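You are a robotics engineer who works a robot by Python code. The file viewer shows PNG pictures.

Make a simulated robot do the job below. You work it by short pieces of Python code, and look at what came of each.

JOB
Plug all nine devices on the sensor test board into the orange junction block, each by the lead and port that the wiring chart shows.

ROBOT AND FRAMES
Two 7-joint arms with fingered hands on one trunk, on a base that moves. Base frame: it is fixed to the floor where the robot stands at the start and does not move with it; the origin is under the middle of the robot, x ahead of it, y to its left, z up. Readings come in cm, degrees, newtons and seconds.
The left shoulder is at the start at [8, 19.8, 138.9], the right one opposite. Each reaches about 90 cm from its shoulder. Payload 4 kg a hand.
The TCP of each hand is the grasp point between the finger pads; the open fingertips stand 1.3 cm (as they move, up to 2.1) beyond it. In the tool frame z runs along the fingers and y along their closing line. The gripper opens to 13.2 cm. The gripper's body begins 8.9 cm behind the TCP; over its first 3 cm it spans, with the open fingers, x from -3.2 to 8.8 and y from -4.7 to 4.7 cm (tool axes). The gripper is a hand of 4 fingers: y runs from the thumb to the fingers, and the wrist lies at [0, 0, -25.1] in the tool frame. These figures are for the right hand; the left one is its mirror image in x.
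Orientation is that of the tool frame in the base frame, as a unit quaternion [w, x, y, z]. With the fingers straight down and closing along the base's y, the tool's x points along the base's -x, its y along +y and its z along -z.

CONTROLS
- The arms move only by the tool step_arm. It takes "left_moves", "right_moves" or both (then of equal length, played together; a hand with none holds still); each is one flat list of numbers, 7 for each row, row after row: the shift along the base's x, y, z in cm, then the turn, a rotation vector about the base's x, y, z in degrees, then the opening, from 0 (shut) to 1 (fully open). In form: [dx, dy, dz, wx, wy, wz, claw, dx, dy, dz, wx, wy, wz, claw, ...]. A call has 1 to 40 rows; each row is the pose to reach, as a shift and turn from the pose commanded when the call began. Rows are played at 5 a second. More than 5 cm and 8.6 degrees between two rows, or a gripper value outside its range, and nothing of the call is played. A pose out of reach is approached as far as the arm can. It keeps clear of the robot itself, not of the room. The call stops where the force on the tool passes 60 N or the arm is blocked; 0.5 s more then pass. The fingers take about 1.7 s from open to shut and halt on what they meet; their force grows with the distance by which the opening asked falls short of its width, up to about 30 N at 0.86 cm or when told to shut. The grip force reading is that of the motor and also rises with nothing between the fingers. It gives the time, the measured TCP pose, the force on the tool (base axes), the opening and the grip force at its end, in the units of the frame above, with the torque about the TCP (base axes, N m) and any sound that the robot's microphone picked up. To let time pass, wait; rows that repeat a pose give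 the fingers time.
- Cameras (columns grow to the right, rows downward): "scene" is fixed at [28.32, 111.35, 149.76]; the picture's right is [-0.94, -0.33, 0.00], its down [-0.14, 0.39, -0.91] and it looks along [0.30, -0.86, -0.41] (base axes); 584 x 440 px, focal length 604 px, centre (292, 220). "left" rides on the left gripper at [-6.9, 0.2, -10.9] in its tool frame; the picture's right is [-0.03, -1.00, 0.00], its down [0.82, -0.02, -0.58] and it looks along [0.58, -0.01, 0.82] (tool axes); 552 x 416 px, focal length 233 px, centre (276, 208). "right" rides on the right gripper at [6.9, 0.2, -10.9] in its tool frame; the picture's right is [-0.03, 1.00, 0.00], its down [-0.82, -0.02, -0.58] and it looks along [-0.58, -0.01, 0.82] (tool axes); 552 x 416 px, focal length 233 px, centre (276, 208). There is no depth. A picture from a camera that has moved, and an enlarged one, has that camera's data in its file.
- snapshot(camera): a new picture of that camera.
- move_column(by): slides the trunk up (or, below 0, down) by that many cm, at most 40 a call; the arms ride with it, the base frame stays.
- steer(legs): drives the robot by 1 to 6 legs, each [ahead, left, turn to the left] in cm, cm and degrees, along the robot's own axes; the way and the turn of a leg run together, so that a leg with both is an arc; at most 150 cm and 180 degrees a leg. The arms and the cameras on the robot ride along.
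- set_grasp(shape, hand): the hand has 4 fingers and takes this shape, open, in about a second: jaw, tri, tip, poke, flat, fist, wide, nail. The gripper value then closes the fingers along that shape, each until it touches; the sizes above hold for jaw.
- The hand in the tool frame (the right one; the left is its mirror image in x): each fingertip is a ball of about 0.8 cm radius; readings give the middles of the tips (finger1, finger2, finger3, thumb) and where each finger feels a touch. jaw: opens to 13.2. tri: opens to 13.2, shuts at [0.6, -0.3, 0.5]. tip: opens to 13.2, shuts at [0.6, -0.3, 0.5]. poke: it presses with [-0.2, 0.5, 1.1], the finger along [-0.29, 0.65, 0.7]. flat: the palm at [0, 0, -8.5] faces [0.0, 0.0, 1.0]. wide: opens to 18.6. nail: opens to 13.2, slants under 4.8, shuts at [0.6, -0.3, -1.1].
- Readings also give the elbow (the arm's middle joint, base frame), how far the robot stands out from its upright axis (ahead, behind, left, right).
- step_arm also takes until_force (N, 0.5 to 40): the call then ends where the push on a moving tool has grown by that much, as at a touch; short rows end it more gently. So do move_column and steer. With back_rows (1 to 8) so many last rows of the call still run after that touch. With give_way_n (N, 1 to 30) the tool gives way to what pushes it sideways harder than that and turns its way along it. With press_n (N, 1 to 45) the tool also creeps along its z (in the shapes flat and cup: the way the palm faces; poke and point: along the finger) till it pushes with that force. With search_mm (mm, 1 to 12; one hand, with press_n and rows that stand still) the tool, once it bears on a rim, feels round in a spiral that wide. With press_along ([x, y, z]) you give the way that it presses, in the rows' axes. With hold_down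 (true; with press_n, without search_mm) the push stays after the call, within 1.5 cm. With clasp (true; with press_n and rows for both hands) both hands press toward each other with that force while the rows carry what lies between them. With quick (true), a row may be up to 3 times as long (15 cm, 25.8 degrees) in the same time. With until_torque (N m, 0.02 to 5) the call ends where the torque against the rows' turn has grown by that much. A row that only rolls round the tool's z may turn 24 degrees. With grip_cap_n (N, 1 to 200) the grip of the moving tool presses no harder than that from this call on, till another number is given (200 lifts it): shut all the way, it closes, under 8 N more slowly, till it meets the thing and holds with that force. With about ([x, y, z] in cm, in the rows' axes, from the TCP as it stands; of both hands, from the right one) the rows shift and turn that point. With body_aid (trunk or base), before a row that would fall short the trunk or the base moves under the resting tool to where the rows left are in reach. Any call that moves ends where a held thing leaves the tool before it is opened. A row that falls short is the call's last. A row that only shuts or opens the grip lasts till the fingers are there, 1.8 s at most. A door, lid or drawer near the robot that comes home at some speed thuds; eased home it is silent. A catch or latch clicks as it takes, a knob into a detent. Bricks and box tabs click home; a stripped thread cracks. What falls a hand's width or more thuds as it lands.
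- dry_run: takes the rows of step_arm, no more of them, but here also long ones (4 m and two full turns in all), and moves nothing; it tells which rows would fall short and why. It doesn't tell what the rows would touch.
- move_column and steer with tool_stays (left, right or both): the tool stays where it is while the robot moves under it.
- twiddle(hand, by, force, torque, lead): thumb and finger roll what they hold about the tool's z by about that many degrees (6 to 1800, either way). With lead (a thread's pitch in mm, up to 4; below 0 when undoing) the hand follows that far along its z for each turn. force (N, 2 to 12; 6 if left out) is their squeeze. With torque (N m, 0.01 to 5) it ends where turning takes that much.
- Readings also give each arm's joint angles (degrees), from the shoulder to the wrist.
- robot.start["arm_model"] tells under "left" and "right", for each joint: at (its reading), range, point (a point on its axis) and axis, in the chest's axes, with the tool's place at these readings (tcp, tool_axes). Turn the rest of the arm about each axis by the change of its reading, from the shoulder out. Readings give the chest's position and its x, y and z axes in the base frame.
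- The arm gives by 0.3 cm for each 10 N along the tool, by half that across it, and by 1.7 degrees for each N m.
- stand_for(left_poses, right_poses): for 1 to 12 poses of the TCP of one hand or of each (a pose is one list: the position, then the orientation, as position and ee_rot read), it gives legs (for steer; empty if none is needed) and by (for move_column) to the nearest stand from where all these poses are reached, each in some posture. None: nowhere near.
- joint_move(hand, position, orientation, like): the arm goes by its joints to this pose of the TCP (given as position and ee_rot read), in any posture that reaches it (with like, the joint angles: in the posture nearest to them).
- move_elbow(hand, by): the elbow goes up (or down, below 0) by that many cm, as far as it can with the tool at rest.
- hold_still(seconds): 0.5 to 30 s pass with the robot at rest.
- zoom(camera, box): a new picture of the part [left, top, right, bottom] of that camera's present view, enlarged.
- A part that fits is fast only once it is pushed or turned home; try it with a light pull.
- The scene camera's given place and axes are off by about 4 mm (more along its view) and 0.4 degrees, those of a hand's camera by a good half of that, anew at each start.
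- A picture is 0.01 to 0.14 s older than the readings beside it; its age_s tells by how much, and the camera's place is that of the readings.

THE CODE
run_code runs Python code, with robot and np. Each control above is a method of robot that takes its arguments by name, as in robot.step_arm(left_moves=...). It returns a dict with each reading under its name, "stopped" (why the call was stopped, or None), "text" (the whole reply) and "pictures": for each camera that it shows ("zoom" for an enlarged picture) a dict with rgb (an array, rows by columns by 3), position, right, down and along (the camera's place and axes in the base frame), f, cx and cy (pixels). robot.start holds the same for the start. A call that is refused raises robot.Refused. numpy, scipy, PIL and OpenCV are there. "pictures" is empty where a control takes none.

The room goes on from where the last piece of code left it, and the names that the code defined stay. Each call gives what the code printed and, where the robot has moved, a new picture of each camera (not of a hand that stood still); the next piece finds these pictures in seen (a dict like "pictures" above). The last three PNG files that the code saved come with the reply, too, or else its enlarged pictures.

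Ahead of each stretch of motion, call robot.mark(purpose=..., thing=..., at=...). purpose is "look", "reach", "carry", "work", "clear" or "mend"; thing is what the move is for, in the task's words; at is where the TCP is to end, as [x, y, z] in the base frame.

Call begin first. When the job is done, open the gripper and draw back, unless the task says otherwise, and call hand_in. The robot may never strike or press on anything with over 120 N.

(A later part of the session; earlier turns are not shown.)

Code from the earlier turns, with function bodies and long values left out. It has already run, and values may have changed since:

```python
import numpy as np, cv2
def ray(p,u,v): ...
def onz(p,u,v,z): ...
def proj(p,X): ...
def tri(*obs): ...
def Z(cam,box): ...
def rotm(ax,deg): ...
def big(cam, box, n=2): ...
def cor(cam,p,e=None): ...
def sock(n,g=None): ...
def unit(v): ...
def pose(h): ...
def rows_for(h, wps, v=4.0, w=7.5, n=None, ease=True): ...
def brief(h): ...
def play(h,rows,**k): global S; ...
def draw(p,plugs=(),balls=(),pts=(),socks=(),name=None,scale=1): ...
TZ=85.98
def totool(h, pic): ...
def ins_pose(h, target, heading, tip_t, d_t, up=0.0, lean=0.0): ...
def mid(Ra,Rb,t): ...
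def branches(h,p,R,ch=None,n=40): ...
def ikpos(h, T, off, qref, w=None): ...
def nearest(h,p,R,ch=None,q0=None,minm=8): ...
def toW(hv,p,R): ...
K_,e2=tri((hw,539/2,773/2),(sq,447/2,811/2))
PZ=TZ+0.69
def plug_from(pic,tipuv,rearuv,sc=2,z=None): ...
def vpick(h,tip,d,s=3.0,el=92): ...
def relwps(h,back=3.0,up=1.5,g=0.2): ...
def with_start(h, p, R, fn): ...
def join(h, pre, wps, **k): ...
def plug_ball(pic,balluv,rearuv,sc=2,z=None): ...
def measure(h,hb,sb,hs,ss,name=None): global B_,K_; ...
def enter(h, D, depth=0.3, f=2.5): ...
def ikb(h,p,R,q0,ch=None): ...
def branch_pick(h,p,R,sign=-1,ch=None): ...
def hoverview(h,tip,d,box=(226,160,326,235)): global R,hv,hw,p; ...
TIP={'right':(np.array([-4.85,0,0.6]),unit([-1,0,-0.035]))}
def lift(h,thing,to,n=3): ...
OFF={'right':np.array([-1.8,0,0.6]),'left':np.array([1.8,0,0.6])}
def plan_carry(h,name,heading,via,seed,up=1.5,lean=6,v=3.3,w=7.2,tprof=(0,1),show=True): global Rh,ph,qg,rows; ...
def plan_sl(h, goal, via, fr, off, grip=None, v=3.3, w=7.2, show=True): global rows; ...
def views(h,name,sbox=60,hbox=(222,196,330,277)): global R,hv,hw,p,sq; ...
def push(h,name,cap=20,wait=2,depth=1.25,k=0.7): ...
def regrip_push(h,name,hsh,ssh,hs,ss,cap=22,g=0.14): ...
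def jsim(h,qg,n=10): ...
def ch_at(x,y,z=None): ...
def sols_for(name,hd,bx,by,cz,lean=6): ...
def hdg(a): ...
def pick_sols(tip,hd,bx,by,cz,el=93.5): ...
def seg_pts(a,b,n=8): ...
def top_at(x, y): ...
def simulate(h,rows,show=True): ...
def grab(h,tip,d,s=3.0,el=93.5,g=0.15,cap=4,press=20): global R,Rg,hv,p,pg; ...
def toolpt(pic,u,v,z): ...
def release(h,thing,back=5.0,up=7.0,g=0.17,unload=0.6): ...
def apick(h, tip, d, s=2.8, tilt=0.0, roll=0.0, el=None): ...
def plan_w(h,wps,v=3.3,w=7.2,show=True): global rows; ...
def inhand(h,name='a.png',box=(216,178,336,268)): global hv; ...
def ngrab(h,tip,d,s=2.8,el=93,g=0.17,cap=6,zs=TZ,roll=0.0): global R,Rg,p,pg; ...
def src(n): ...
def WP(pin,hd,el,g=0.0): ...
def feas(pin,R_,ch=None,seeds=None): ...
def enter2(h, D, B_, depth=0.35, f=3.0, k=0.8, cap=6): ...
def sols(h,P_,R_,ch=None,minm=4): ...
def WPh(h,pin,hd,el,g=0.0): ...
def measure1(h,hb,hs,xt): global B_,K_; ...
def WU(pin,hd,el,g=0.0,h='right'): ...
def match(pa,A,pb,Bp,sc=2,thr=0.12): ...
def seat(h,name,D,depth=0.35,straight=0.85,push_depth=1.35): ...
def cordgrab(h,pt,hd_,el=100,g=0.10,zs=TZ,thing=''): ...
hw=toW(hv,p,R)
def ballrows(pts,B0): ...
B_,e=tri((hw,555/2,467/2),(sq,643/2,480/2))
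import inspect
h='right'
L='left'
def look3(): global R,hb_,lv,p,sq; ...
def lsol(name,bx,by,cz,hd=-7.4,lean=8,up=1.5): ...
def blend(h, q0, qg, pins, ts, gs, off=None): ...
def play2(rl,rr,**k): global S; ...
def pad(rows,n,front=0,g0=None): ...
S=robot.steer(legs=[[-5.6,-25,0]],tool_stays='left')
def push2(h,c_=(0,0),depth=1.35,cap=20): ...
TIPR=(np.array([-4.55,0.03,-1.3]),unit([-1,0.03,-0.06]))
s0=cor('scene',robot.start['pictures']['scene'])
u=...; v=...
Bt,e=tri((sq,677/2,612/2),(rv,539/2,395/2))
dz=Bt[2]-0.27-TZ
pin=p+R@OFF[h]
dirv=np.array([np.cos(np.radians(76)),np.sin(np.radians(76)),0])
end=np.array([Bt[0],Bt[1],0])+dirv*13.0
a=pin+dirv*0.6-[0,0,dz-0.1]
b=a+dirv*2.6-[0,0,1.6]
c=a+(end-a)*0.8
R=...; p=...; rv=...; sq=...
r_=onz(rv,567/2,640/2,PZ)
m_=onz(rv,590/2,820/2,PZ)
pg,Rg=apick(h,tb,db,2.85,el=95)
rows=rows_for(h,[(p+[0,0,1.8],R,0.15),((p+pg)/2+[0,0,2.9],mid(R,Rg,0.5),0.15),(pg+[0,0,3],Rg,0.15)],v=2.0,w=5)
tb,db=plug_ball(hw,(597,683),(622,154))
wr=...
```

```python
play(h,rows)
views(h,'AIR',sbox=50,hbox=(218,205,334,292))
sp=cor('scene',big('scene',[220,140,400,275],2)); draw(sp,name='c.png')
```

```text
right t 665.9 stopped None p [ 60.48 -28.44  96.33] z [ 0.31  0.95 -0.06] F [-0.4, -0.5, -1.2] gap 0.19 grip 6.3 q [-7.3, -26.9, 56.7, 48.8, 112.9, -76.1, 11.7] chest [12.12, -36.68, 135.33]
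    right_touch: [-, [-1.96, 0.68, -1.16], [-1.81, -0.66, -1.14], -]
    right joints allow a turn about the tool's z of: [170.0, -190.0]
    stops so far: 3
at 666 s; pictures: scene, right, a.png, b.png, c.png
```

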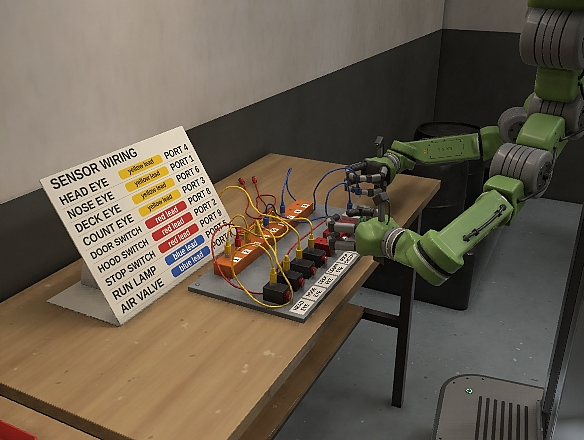

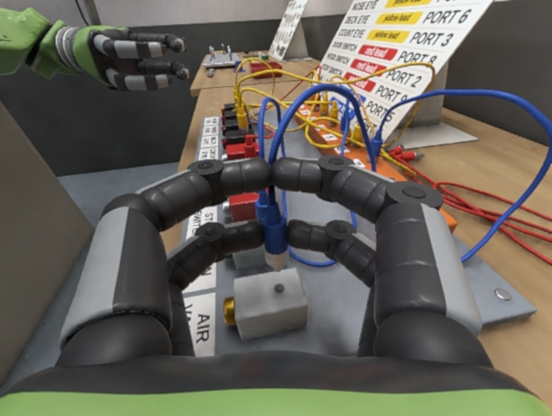

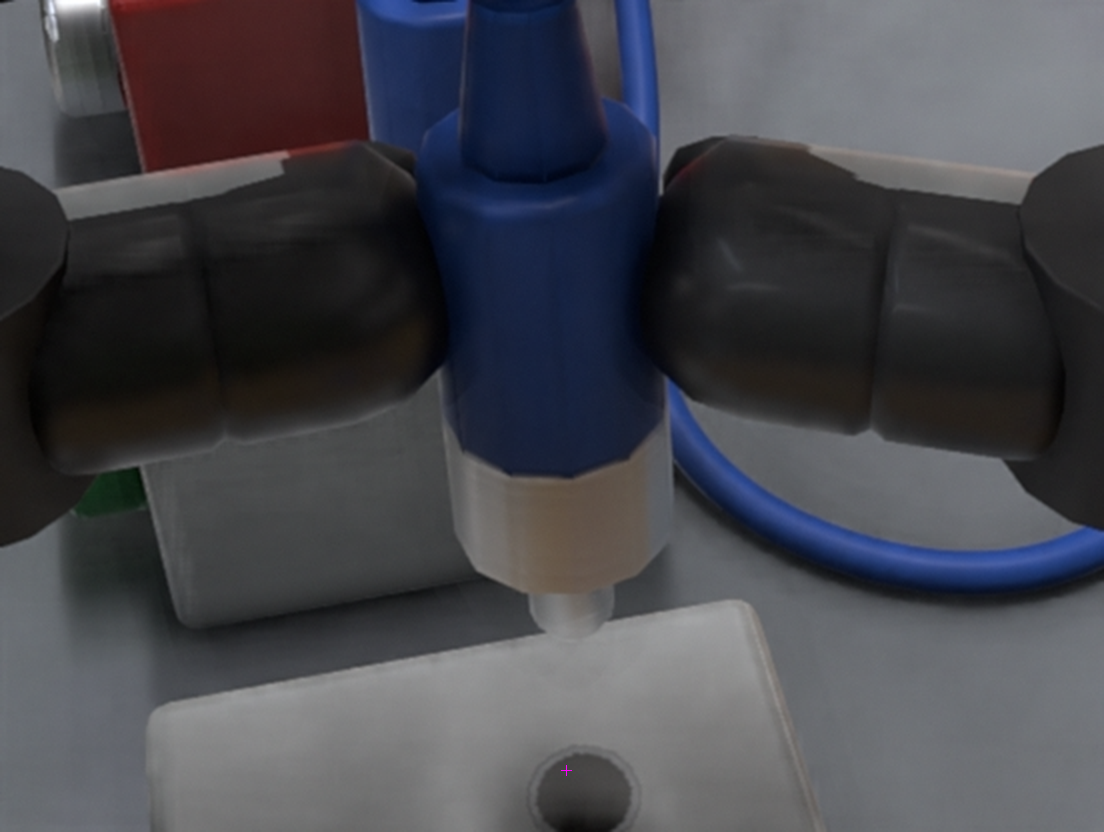

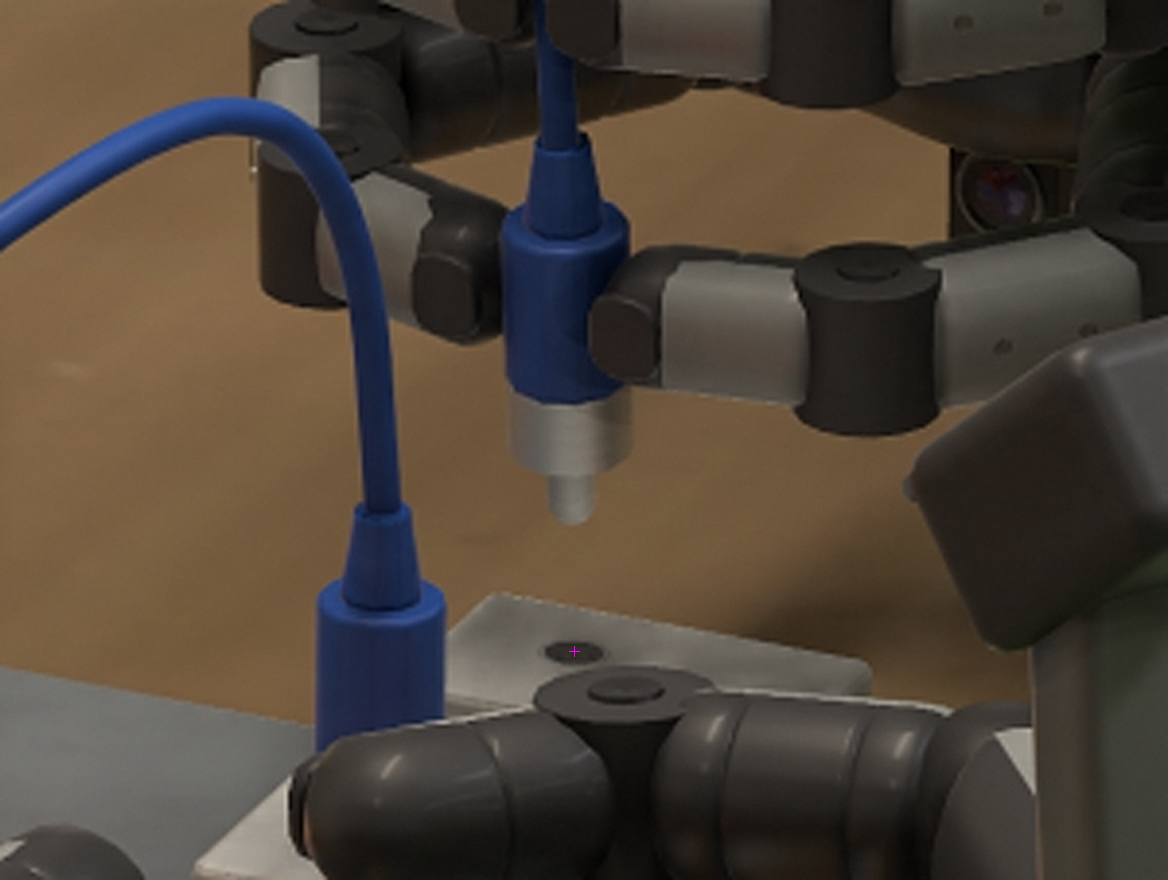

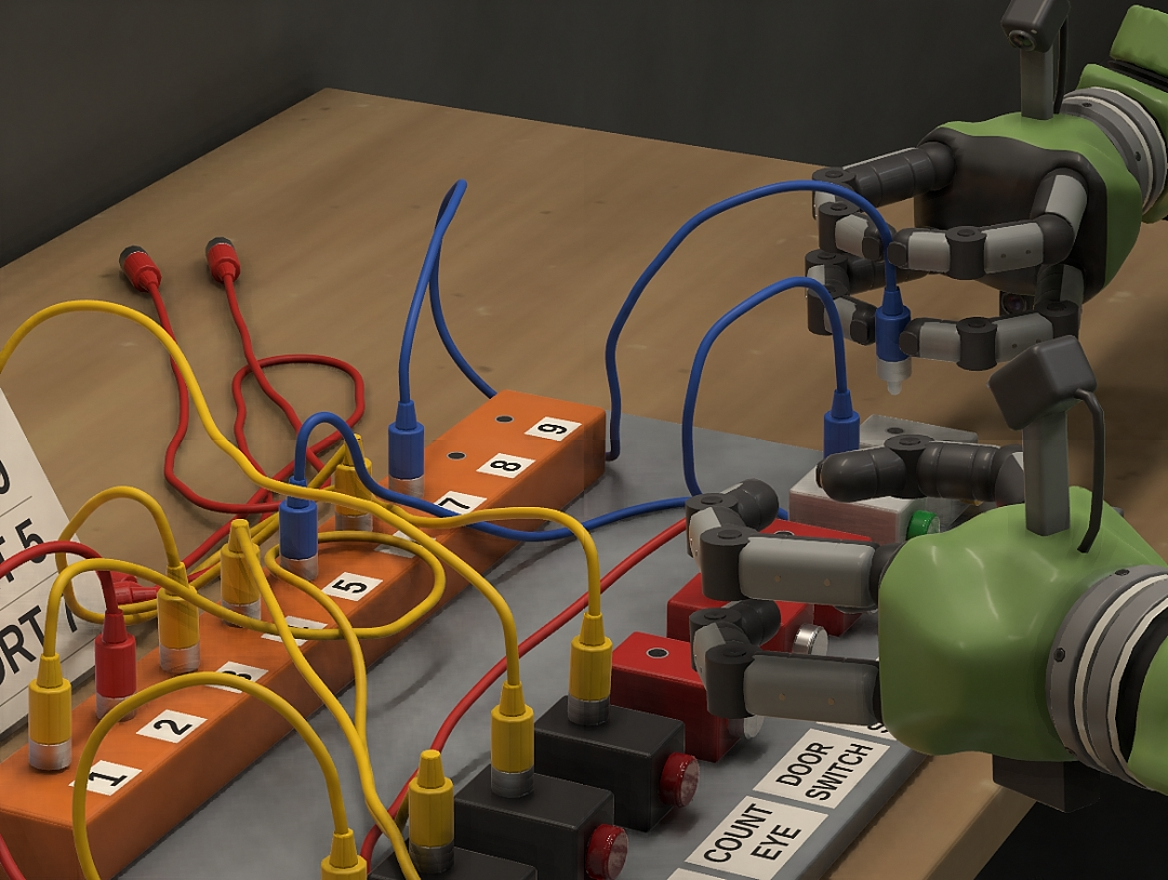

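```python
def pinch(h):
    p_,R_=pose(h); ft=np.array(S[h+'_fingertips']); return p_+R_@((ft[1]+ft[2])/2+[0,0,0.05])
def seat2(h,D,K,depth=0.35,comp=0.1,push_depth=1.4):
    p0,R0=pose(h); o=B_-pinch(h); o[2]=0; print('pinch off by',o); dz=D[2]+0.27-depth
    rw=[[D[0]*.7,D[1]*.7,min(0,dz+0.9)*0.4],[D[0],D[1],min(0,dz+0.8)]]+[[D[0],D[1],min(0,dz+k)] for k in (0.5,0.3,0.15,0)]
    play(h,[r_+[0,0,0,0] for r_ in rw],until_force=4.0)
    got=pose(h)[0]-p0; print('entered',got,'wanted',D[0],D[1],dz)
    if np.linalg.norm(S[h+'_ft_force'])>3.5 or got[2]>dz+0.25: print('!! contact at the mouth'); return False
    c_=K-pinch(h); c_[2]=0; print('straighten',c_)
    if np.linalg.norm(c_)>0.15:
        play(h,[[c_[0]*a,c_[1]*a,-0.12*a,0,0,0,0] for a in (0.4,0.8,1.1)])
        if np.linalg.norm(S[h+'_ft_force'])>6: print('!! force while straightening'); return False
    c_=K-pinch(h); c_[2]=0; c_=c_*0.8-unit([R0[0,2],R0[1,2],0])*comp; print('push with',c_)
    return push2(h,c_[:2],depth=push_depth)
D=measure(h,(571,601),(571,501),(584,795),(574,652))
robot.mark(purpose='work',thing='blue plug into AIR VALVE',at=list(map(float,p+D+[0,0,-1.0])))
print(seat2(h,D,K_))
views(h,'AIR',sbox=50,hbox=(218,205,334,292))
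```

```text
ball [ 59.99 -29.9   92.01] [0.0, 0.0] tool [-4.4   0.07 -1.26] socket [ 59.93 -30.13  90.15] [0.01, 0.01] diff [-0.06 -0.23 -1.86]
pinch off by [-0.02 -0.42  0.  ]
right t 667.7 stopped None p [ 60.43 -28.49  94.53] z [ 0.31  0.95 -0.06] F [0.3, -0.9, 3.4] gap 0.19 grip 6.2 q [-7.0, -24.6, 53.7, 46.8, 114.2, -76.6, 8.8] chest [12.07, -36.67, 135.33]
    right_touch: [-, [-1.89, 0.7, -1.1], [-1.77, -0.74, -1.05], -]
    right joints allow a turn about the tool's z of: [180.0, -190.0]
    stops so far: 3
entered [-0.05 -0.05 -1.8 ] wanted -0.05932060831067787 -0.22952823933956523 -1.9423765251753782
!! contact at the mouth
False
at 668 s; pictures: scene, right, a.png, b.png
```

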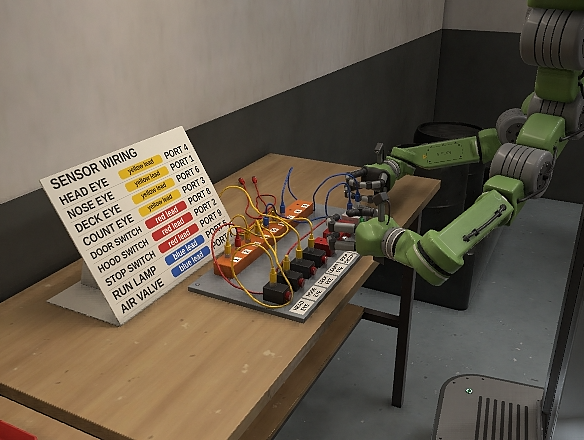

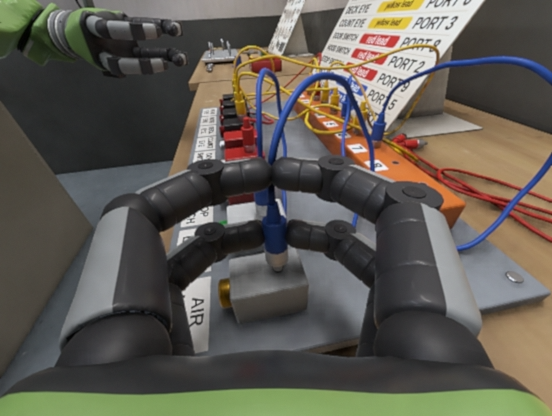

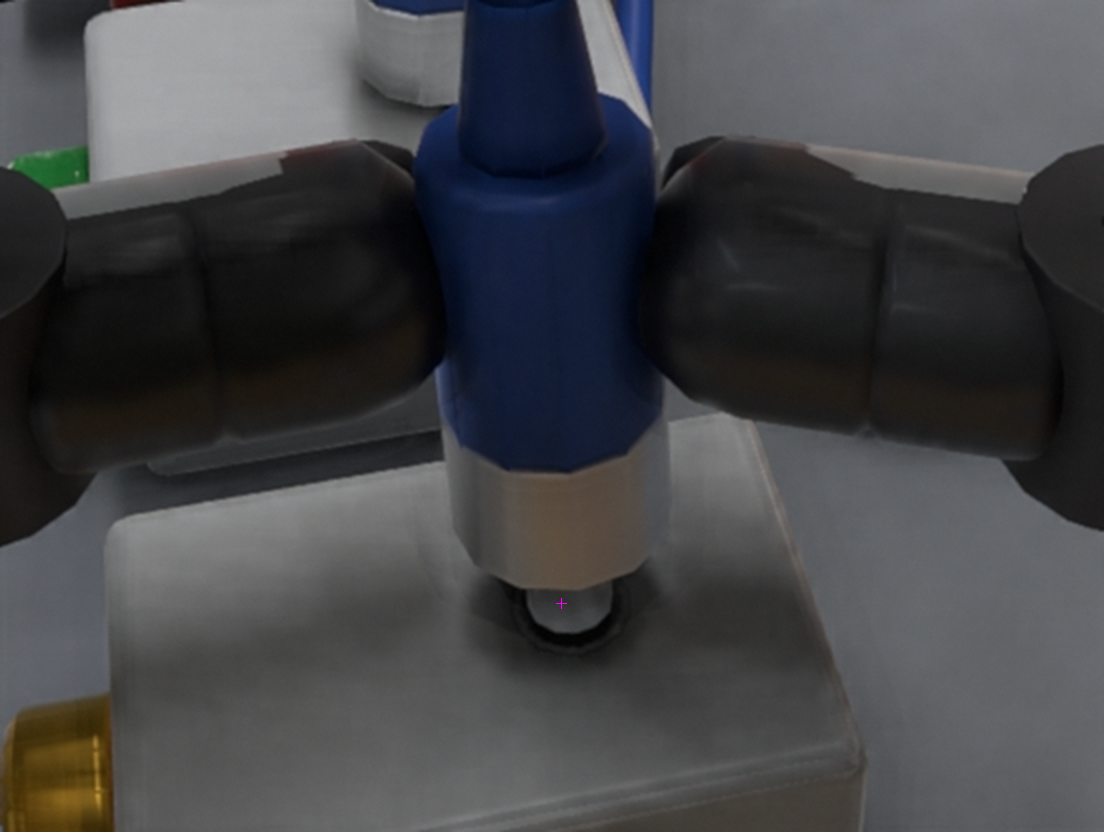

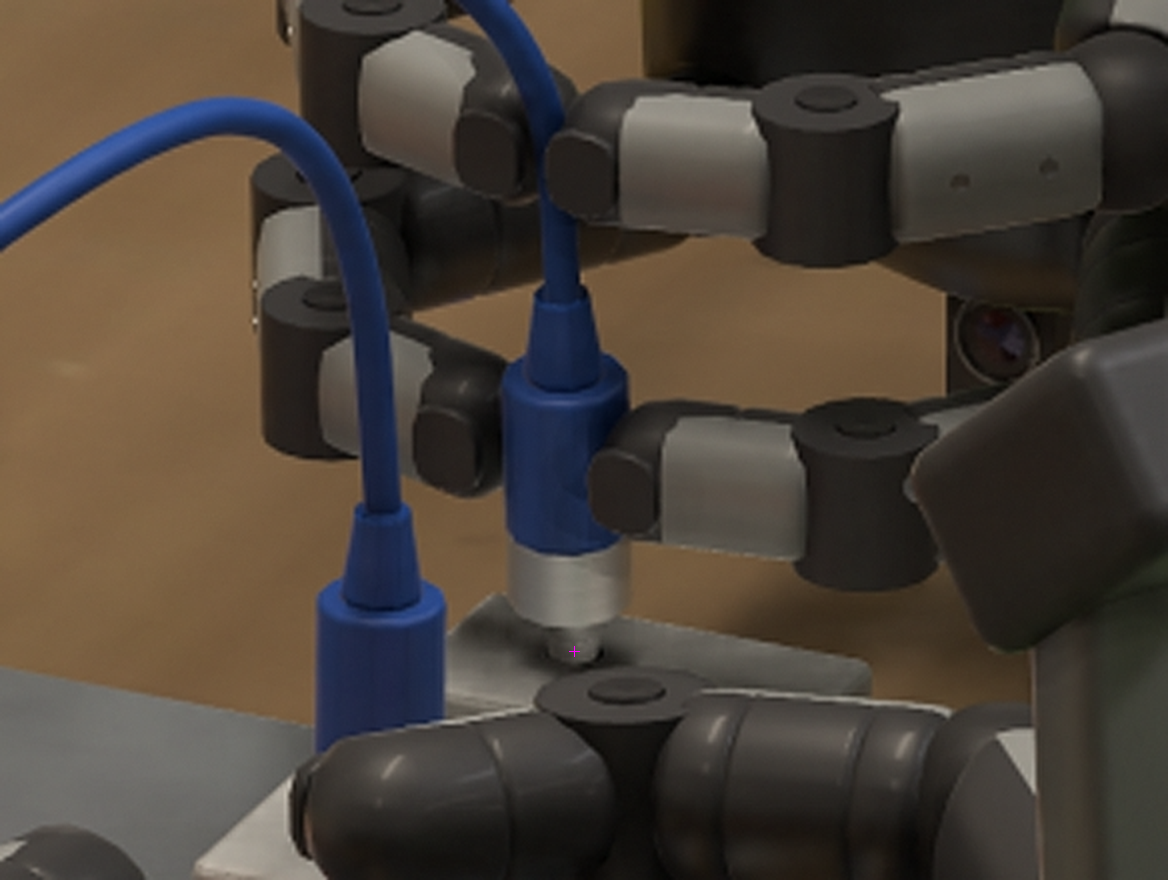

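```python
K=(K_+sock('AIR'))/2; K=K_*0.7+sock('AIR')*0.3
c_=K-pinch(h); c_[2]=0; print(c_)
cc=c_-np.array([0,-0.12,0])   # part of it is already commanded
play(h,[[cc[0]*a,cc[1]*a,-0.08*a,0,0,0,0] for a in (0.35,0.7,1.05)])
c_=K-pinch(h); c_[2]=0; print(c_)
if np.linalg.norm(S[h+'_ft_force'])<6 and np.linalg.norm(c_)<0.3:
    print(push2(h,(c_*0.8-unit([R[0,2],R[1,2],0])*0.08)[:2],depth=1.4))
views(h,'AIR',sbox=50,hbox=(218,205,334,292))
```

```text
[-0.04 -0.55  0.  ]
right t 668.5 stopped None p [ 60.32 -28.95  94.54] z [ 0.31  0.95 -0.06] F [0.7, 2.2, 3.4] gap 0.18 grip 6.4 q [-6.2, -24.9, 53.7, 47.0, 114.4, -77.6, 9.1] chest [12.09, -36.69, 135.19]
    right_touch: [-, [-1.96, 0.6, -1.1], [-1.81, -0.63, -0.96], -]
    right joints allow a turn about the tool's z of: [180.0, -190.0]
    stops so far: 3
[ 0.07 -0.09  0.  ]
right t 671.2 stopped stopped in row 9 (right hand): the force on the tool changed by as much as was asked; the commanded pose now lies on the row's line, as far along as the tool got p [ 60.55 -29.07  93.75] z [ 0.31  0.95 -0.06] F [-1.4, 1.2, 3.2] gap 0.03 grip 20.0 q [-6.0, -23.7, 52.3, 46.2, 114.9, -77.9, 8.1] chest [12.09, -36.69, 135.17]
    right_touch: [-, [-1.79, 0.64, -1.11], [-1.86, -0.81, -0.93], -]
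    right joints allow a turn about the tool's z of: [180.0, -190.0]
    heard: snap
    stops so far: 3
    stopped in row 9 (right hand): the force on the tool changed by as much as was asked; the commanded pose now lies on the row's line, as far along as the tool got
moved [ 0.23 -0.12 -0.79]
True
at 671 s; pictures: scene, right, a.png, b.png
```

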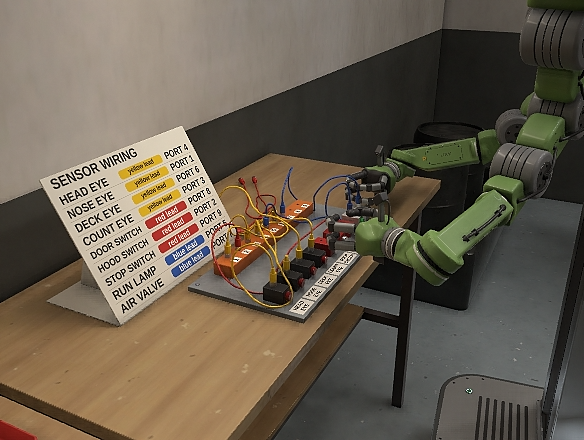

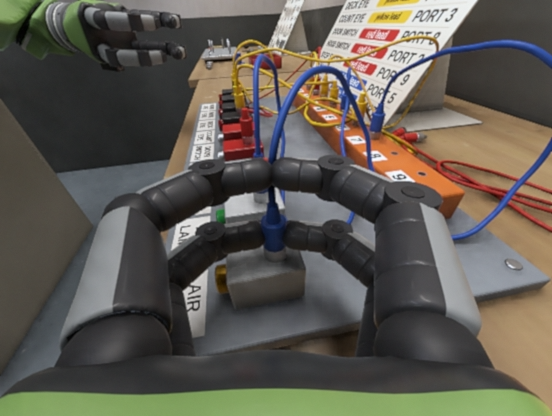

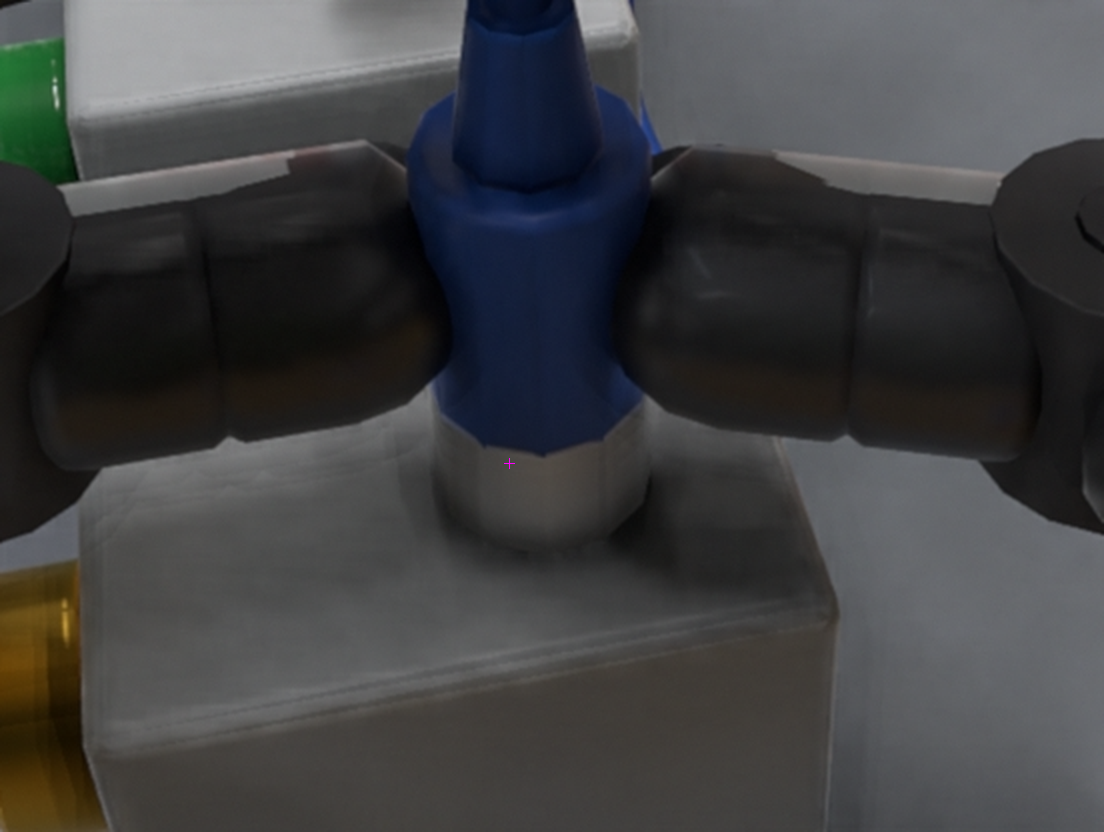

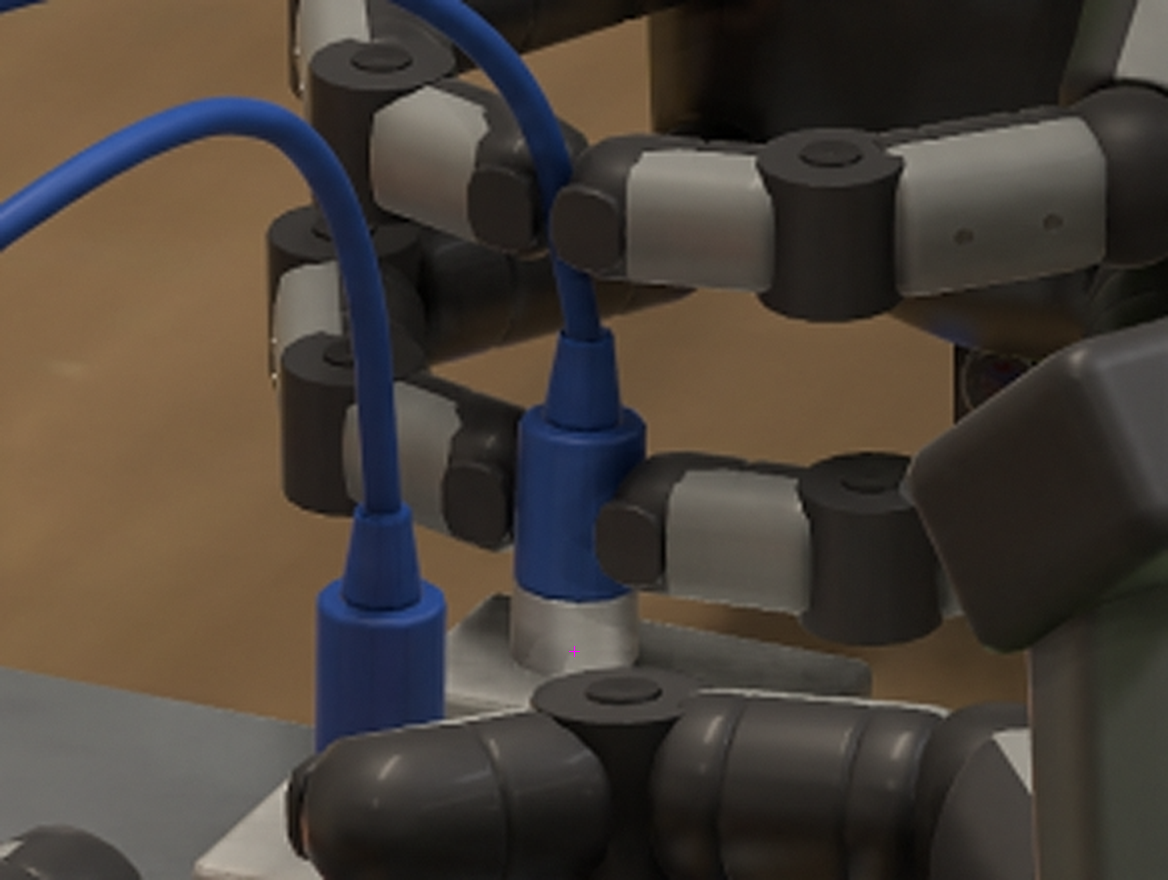

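```python
print([l for l in S['text'].split('\n') if 'stands out' in l or 'robot x' in l or 'trunk' in l])
u,v=proj(s0,np.array([90,-36,87.])); sq=cor('scene',big('scene',[u-42,v-32,u+42,v+32],2)); draw(sq,name='b.png')
sb=cor('scene',big('scene',[330,250,584,440],2)); draw(sb,name='c.png')
p,R=pose(h); rv=toW(totool(h,big(h,[372,100,552,236],2)),p,R); draw(rv,name='a.png')
```

```text
['trunk travel left (down, up): [-76.3, 7.7]', 'robot x, y, heading: [11.62, -36.8, 0.1]', 'stands out: [53.5, 27.5, 59.7, 27.5]']
at 671 s; pictures: b.png, c.png, a.png
```

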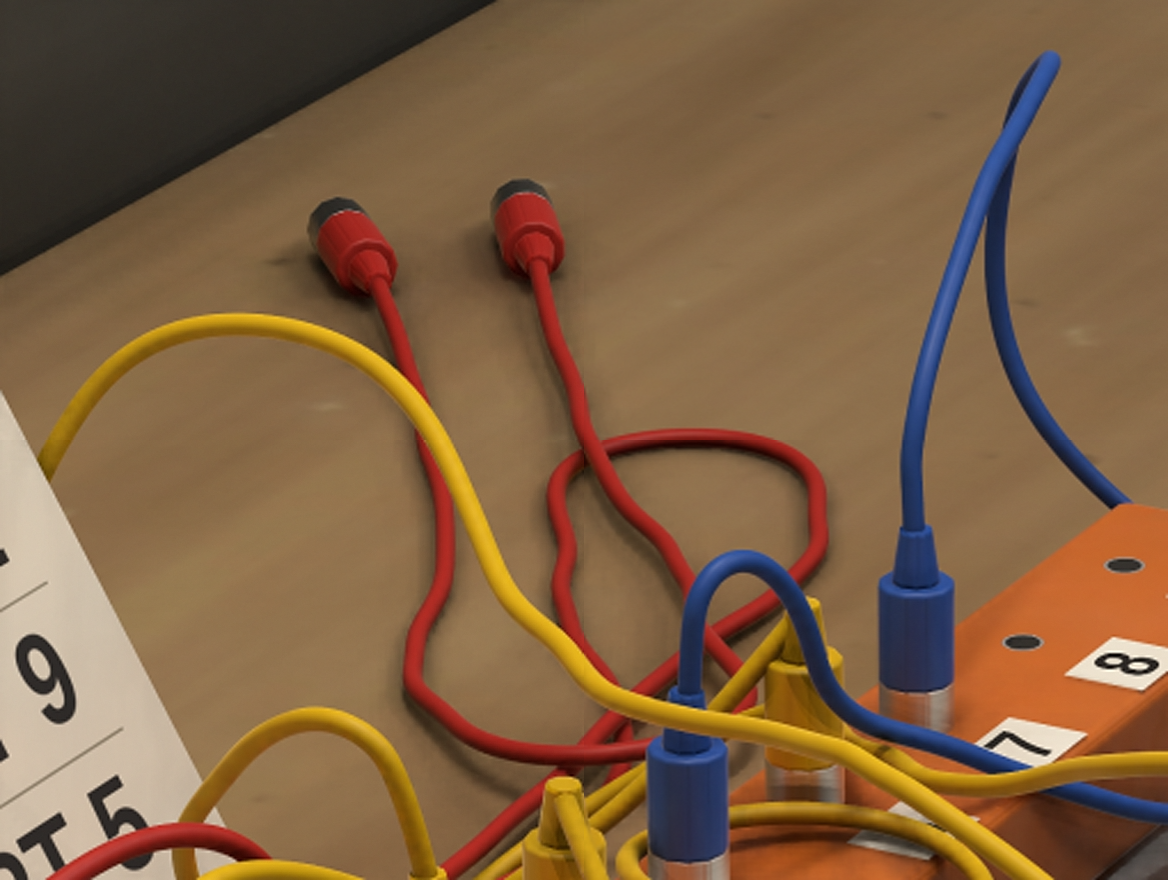

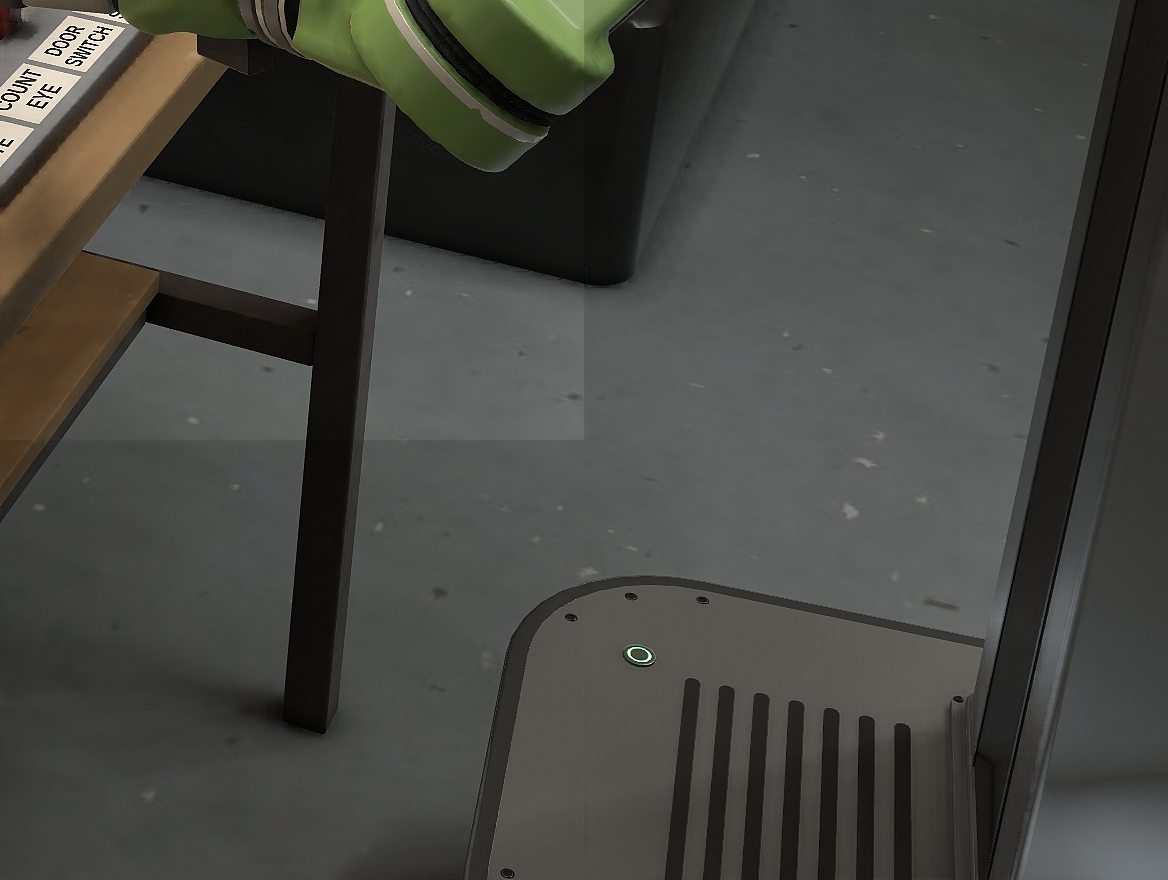

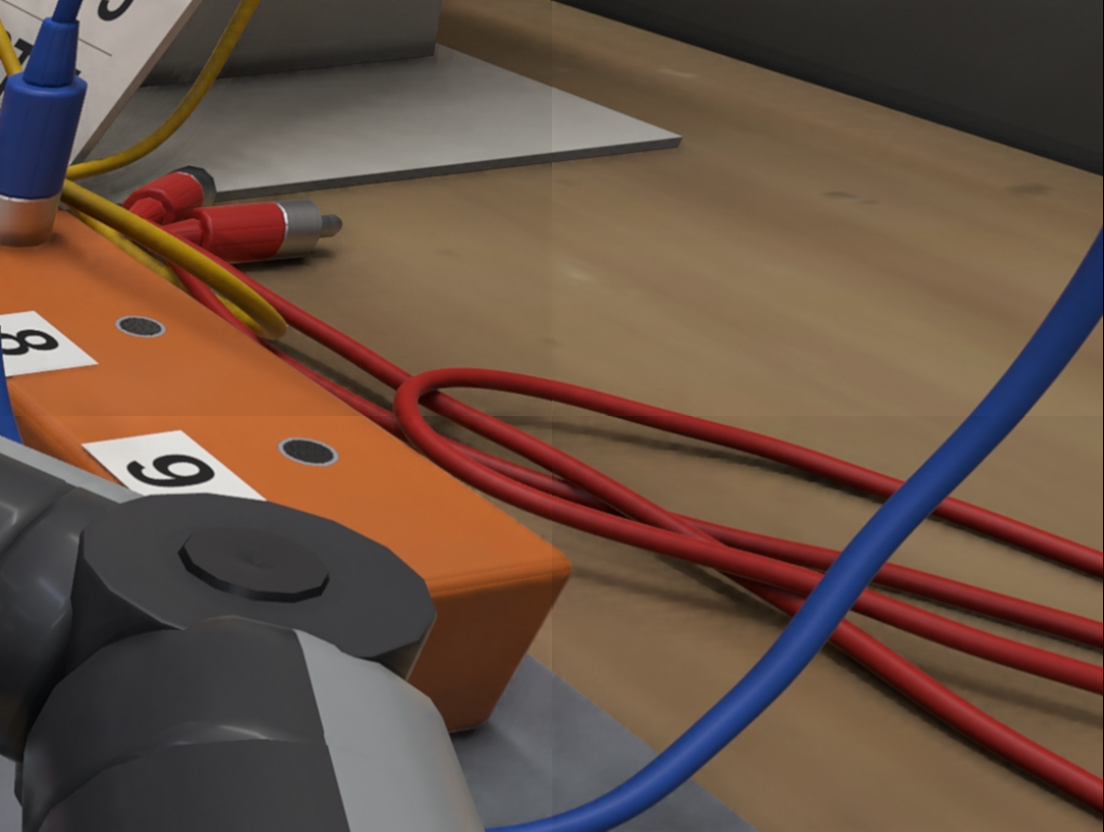

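```python
for uv in ((284,720),(325,733),(337,712)): print('leg foot',onz(sb,*uv,0))
F0=onz(sb,284,720,0); o,dv=ray(sb,316,310); t=np.dot(F0[:2]-o[:2],dv[:2])/np.dot(dv[:2],dv[:2]); rail=o+dv*t; print('rail top',rail)
for uv in ((158,274),(0,505)): print('shelf',onz(sb,*uv,rail[2]+1.8))
for uv in ((505,660),(640,577),(980,640),(466,878)): print('base top',[np.round(onz(sb,*uv,z_),1).tolist() for z_ in (25,30)])
ta,da=plug_ball(sq,(519,196),(539,262),sc=1); tb2,db2=plug_ball(sq,(330,212),(378,282),sc=1)
def ch_rot(x,y,a,z=135.2): return np.array([x+0.55,y,z]),rotm(np.array([0,0,1.]),a)
for st in ((28,-28,15,135),(28,-28,15,130),(27,-30,20,135),(25,-28,15,125)):
    ch=ch_rot(*st); print(st)
    for nm,(P_,R_) in (('R2a',apick(h,ta,da,2.85,el=94)),('R2b',apick(h,tb2,db2,2.85,el=94)),('R2b cord',WU((93,-37,86.8),305,100)[:2]),('p8 70',ins_pose(h,sock(8),70,*TIPR,up=-1.2,lean=9)),('p8 83',ins_pose(h,sock(8),83,*TIPR,up=-1.2,lean=9)),('p8 83 up',ins_pose(h,sock(8),83,*TIPR,up=8,lean=9)),('p9 83',ins_pose(h,sock(9),83,*TIPR,up=-1.2,lean=9))):
        print('   ',nm,[np.round(q).astype(int).tolist() for q in sols(h,P_,R_,ch)][:1])
```

```text
leg foot [ 51.61 -64.64   0.  ]
leg foot [ 48.3  -64.24   0.  ]
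leg foot [ 47.84 -66.97   0.  ]
rail top [ 51.85 -64.61  37.86]
shelf [ 63.31 -62.68  39.66]
shelf [ 66.51 -32.05  39.66]
base top [[34.8, -46.2, 25.0], [34.5, -39.9, 30.0]]
base top [[26.9, -58.3, 25.0], [26.9, -51.5, 30.0]]
base top [[4.5, -59.1, 25.0], [5.4, -52.3, 30.0]]
base top [[34.5, -25.0, 25.0], [34.3, -19.5, 30.0]]
len 4.58 tip [ 97.53 -50.37  86.67] heading -61.4
len 4.94 tip [101.   -47.81  86.67] heading -53.2
(28, -28, 15, 135)
    R2a [[18, 30, 29, 30, 40, -111, 5]]
    R2b [[15, 45, 16, 23, 36, -103, -5]]
    R2b cord [[9, 24, 35, 32, 48, -117, 11]]
    p8 70 [[12, -39, 55, 60, 112, -78, 11]]
    p8 83 [[15, -30, 59, 45, 116, -98, 17]]
    p8 83 up [[15, -42, 76, 52, 115, -99, 29]]
    p9 83 [[22, -32, 63, 41, 119, -108, 19]]
(28, -28, 15, 130)
    R2a [[18, 27, 37, 32, 45, -122, 11]]
    R2b [[15, 39, 26, 26, 42, -115, 1]]
    R2b cord [[9, 21, 43, 32, 54, -127, 18]]
    p8 70 [[12, -46, 63, 65, 109, -79, 18]]
    p8 83 [[15, -37, 68, 49, 116, -98, 24]]
    p8 83 up [[15, -47, 86, 54, 115, -100, 35]]
    p9 83 [[22, -39, 73, 45, 119, -108, 26]]
(27, -30, 20, 135)
    R2a [[22, 28, 30, 31, 40, -112, 6]]
    R2b [[20, 42, 18, 24, 36, -105, -4]]
    R2b cord [[13, 23, 36, 32, 48, -117, 12]]
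    p8 70 [[15, -39, 54, 61, 112, -76, 10]]
    p8 83 [[18, -30, 58, 47, 116, -96, 16]]
    p8 83 up [[18, -43, 75, 53, 114, -97, 28]]
    p9 83 [[26, -33, 63, 43, 118, -106, 19]]
(25, -28, 15, 125)
    R2a [[18, 38, 34, 26, 47, -125, 13]]
    R2b [[15, 53, 19, 21, 42, -116, 2]]
    R2b cord [[9, 31, 42, 26, 57, -131, 21]]
    p8 70 [[12, -44, 70, 64, 107, -80, 27]]
    p8 83 [[15, -35, 76, 46, 115, -99, 30]]
    p8 83 up [[15, -25, 55, 81, 114, -103, 56]]
    p9 83 [[22, -37, 80, 42, 119, -108, 32]]
at 671 s; pictures: none, as the robot has not moved
```

```python
def base():
    l=[l for l in S['text'].split('\n') if l.startswith('robot x')][0]; return np.array(eval(l.split(':')[1]),float)
def preimage(P_,R_,b1,b0=None):
    # pose now that the drive to stand b1 turns into (P_,R_)
    b0=base() if b0 is None else b0; Rz=rotm(np.array([0,0,1.]),b0[2]-b1[2])
    return np.r_[b0[:2],0]+Rz@(P_-np.r_[b1[:2],0]),Rz@R_
def leg_to(b1):
    b0=base(); a=np.radians(b0[2]); d=np.array(b1[:2])-b0[:2]
    return [float(d[0]*np.cos(a)+d[1]*np.sin(a)),float(-d[0]*np.sin(a)+d[1]*np.cos(a)),float(b1[2]-b0[2])]
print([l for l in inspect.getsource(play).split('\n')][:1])
bF=np.array([25.5,-30,15.])
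pg,Rg=apick(h,ta,da,2.85,el=94); print([np.round(q).astype(int).tolist() for q in sols(h,pg,Rg,ch_rot(*bF))])
Pp,Rp=preimage(pg+[0,0,8],Rg,bF); qg=sols(h,Pp,Rp)[0]; q0=np.array(S['right_joint angles'],float); print(Pp,qg)
p,R=pose(h); fw=unit([R[0,2],R[1,2],0])
wr=[(p+[0,0,0.6]-fw*0.4,R,0.15),(p+[0,0,2]-fw*3,R,0.15)]+blend(h,q0,qg,[(60,-39,97),(64,-51,98.5),(70,-63,97.5)],(0.12,0.42,0.76),(0.15,)*3)+[(Pp,Rp,0.15)]
print(plan_w(h,wr,v=3.4,w=7))
```

```text
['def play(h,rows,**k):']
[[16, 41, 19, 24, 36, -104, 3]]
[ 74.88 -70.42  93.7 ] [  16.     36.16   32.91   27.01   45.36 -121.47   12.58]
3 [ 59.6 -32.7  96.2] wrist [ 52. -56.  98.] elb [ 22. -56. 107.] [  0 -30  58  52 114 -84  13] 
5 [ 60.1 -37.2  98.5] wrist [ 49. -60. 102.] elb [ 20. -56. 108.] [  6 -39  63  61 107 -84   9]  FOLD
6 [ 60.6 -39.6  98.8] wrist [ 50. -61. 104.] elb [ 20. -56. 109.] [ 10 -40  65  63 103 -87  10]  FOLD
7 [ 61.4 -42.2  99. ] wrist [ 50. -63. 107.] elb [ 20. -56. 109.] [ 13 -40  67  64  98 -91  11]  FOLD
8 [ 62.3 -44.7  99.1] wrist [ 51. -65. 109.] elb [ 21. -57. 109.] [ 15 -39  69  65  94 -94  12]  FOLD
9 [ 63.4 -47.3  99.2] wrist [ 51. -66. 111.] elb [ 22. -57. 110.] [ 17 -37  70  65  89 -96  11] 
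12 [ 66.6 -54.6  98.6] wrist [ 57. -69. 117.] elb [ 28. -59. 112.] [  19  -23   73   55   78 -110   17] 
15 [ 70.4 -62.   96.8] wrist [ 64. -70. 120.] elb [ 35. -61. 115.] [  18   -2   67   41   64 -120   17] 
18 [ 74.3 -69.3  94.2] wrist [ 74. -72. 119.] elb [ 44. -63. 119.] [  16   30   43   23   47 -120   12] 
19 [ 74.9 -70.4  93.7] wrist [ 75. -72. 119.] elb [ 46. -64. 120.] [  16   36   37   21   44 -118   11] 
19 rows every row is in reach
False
at 671 s; pictures: scene
```

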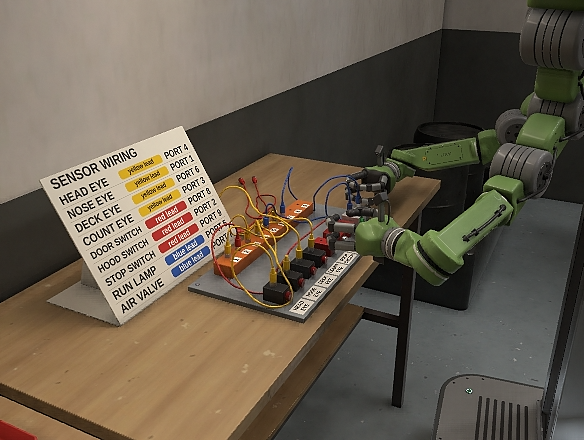

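```python
wr=[(p+[0,0,0.5]-fw*0.4,R,0.15),(p+[0,0,1.5]-fw*3,R,0.15)]+blend(h,q0,qg,[(62.5,-39.5,95.5),(67.5,-51,97.5),(71.7,-63,97)],(0.12,0.42,0.76),(0.15,)*3)+[(Pp,Rp,0.15)]
ok=plan_w(h,wr,v=3.4,w=7,show=False); print(ok)
if ok:
    rr=np.vstack([[[0,0,0.2,0,0,0,0.15]]*2,rows]); rr[2:,6]=0.15; rr[2,2]=max(rr[2,2],0.25)
    robot.mark(purpose='clear',thing='blue plug in AIR VALVE',at=list(map(float,Pp)))
    play(h,rr)
    robot.mark(purpose='reach',thing='red plug for port 8',at=list(map(float,pg)))
    S=robot.steer(legs=[leg_to(bF)]); brief(h); brief(L); print(base())
    p,R=pose(h); rv=toW(totool(h,big(h,[176,110,376,270],2)),p,R); draw(rv,name='a.png',plugs=[(ta,da)])
    sp=cor('scene',big('scene',[200,140,400,290],2)); draw(sp,name='c.png')
```

```text
19 rows every row is in reach
True
right t 676.6 stopped None p [ 74.87 -70.54  93.61] z [-0.01  0.07 -1.  ] F [0.2, -0.2, -0.9] gap 2.06 grip 0.1 q [16.1, 33.6, 39.2, 22.1, 44.0, -118.8, 10.8] chest [12.22, -36.72, 135.21]
    right joints allow a turn about the tool's z of: [160.0, -190.0]
    stops so far: 3
right t 678.7 stopped None p [ 93.92 -44.47  93.43] z [-0.04  0.06 -1.  ] F [0.0, -0.3, 0.2] gap 2.06 grip 0.1 q [16.0, 33.9, 39.0, 21.8, 43.9, -119.1, 11.1] chest [24.79, -28.07, 135.23]
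    stops so far: 3
left t 678.7 stopped None p [57.05 21.26 99.8 ] z [ 0.93 -0.34 -0.11] F [-0.6, -0.5, 0.3] gap 2.13 grip 0.1 q [65.2, -24.1, 69.5, 35.8, 125.2, -123.2, 32.9] chest [24.79, -28.07, 135.23]
    stops so far: 3
[ 24.79 -28.39  14.8 ]
at 679 s; pictures: scene, right, left, a.png, c.png
```

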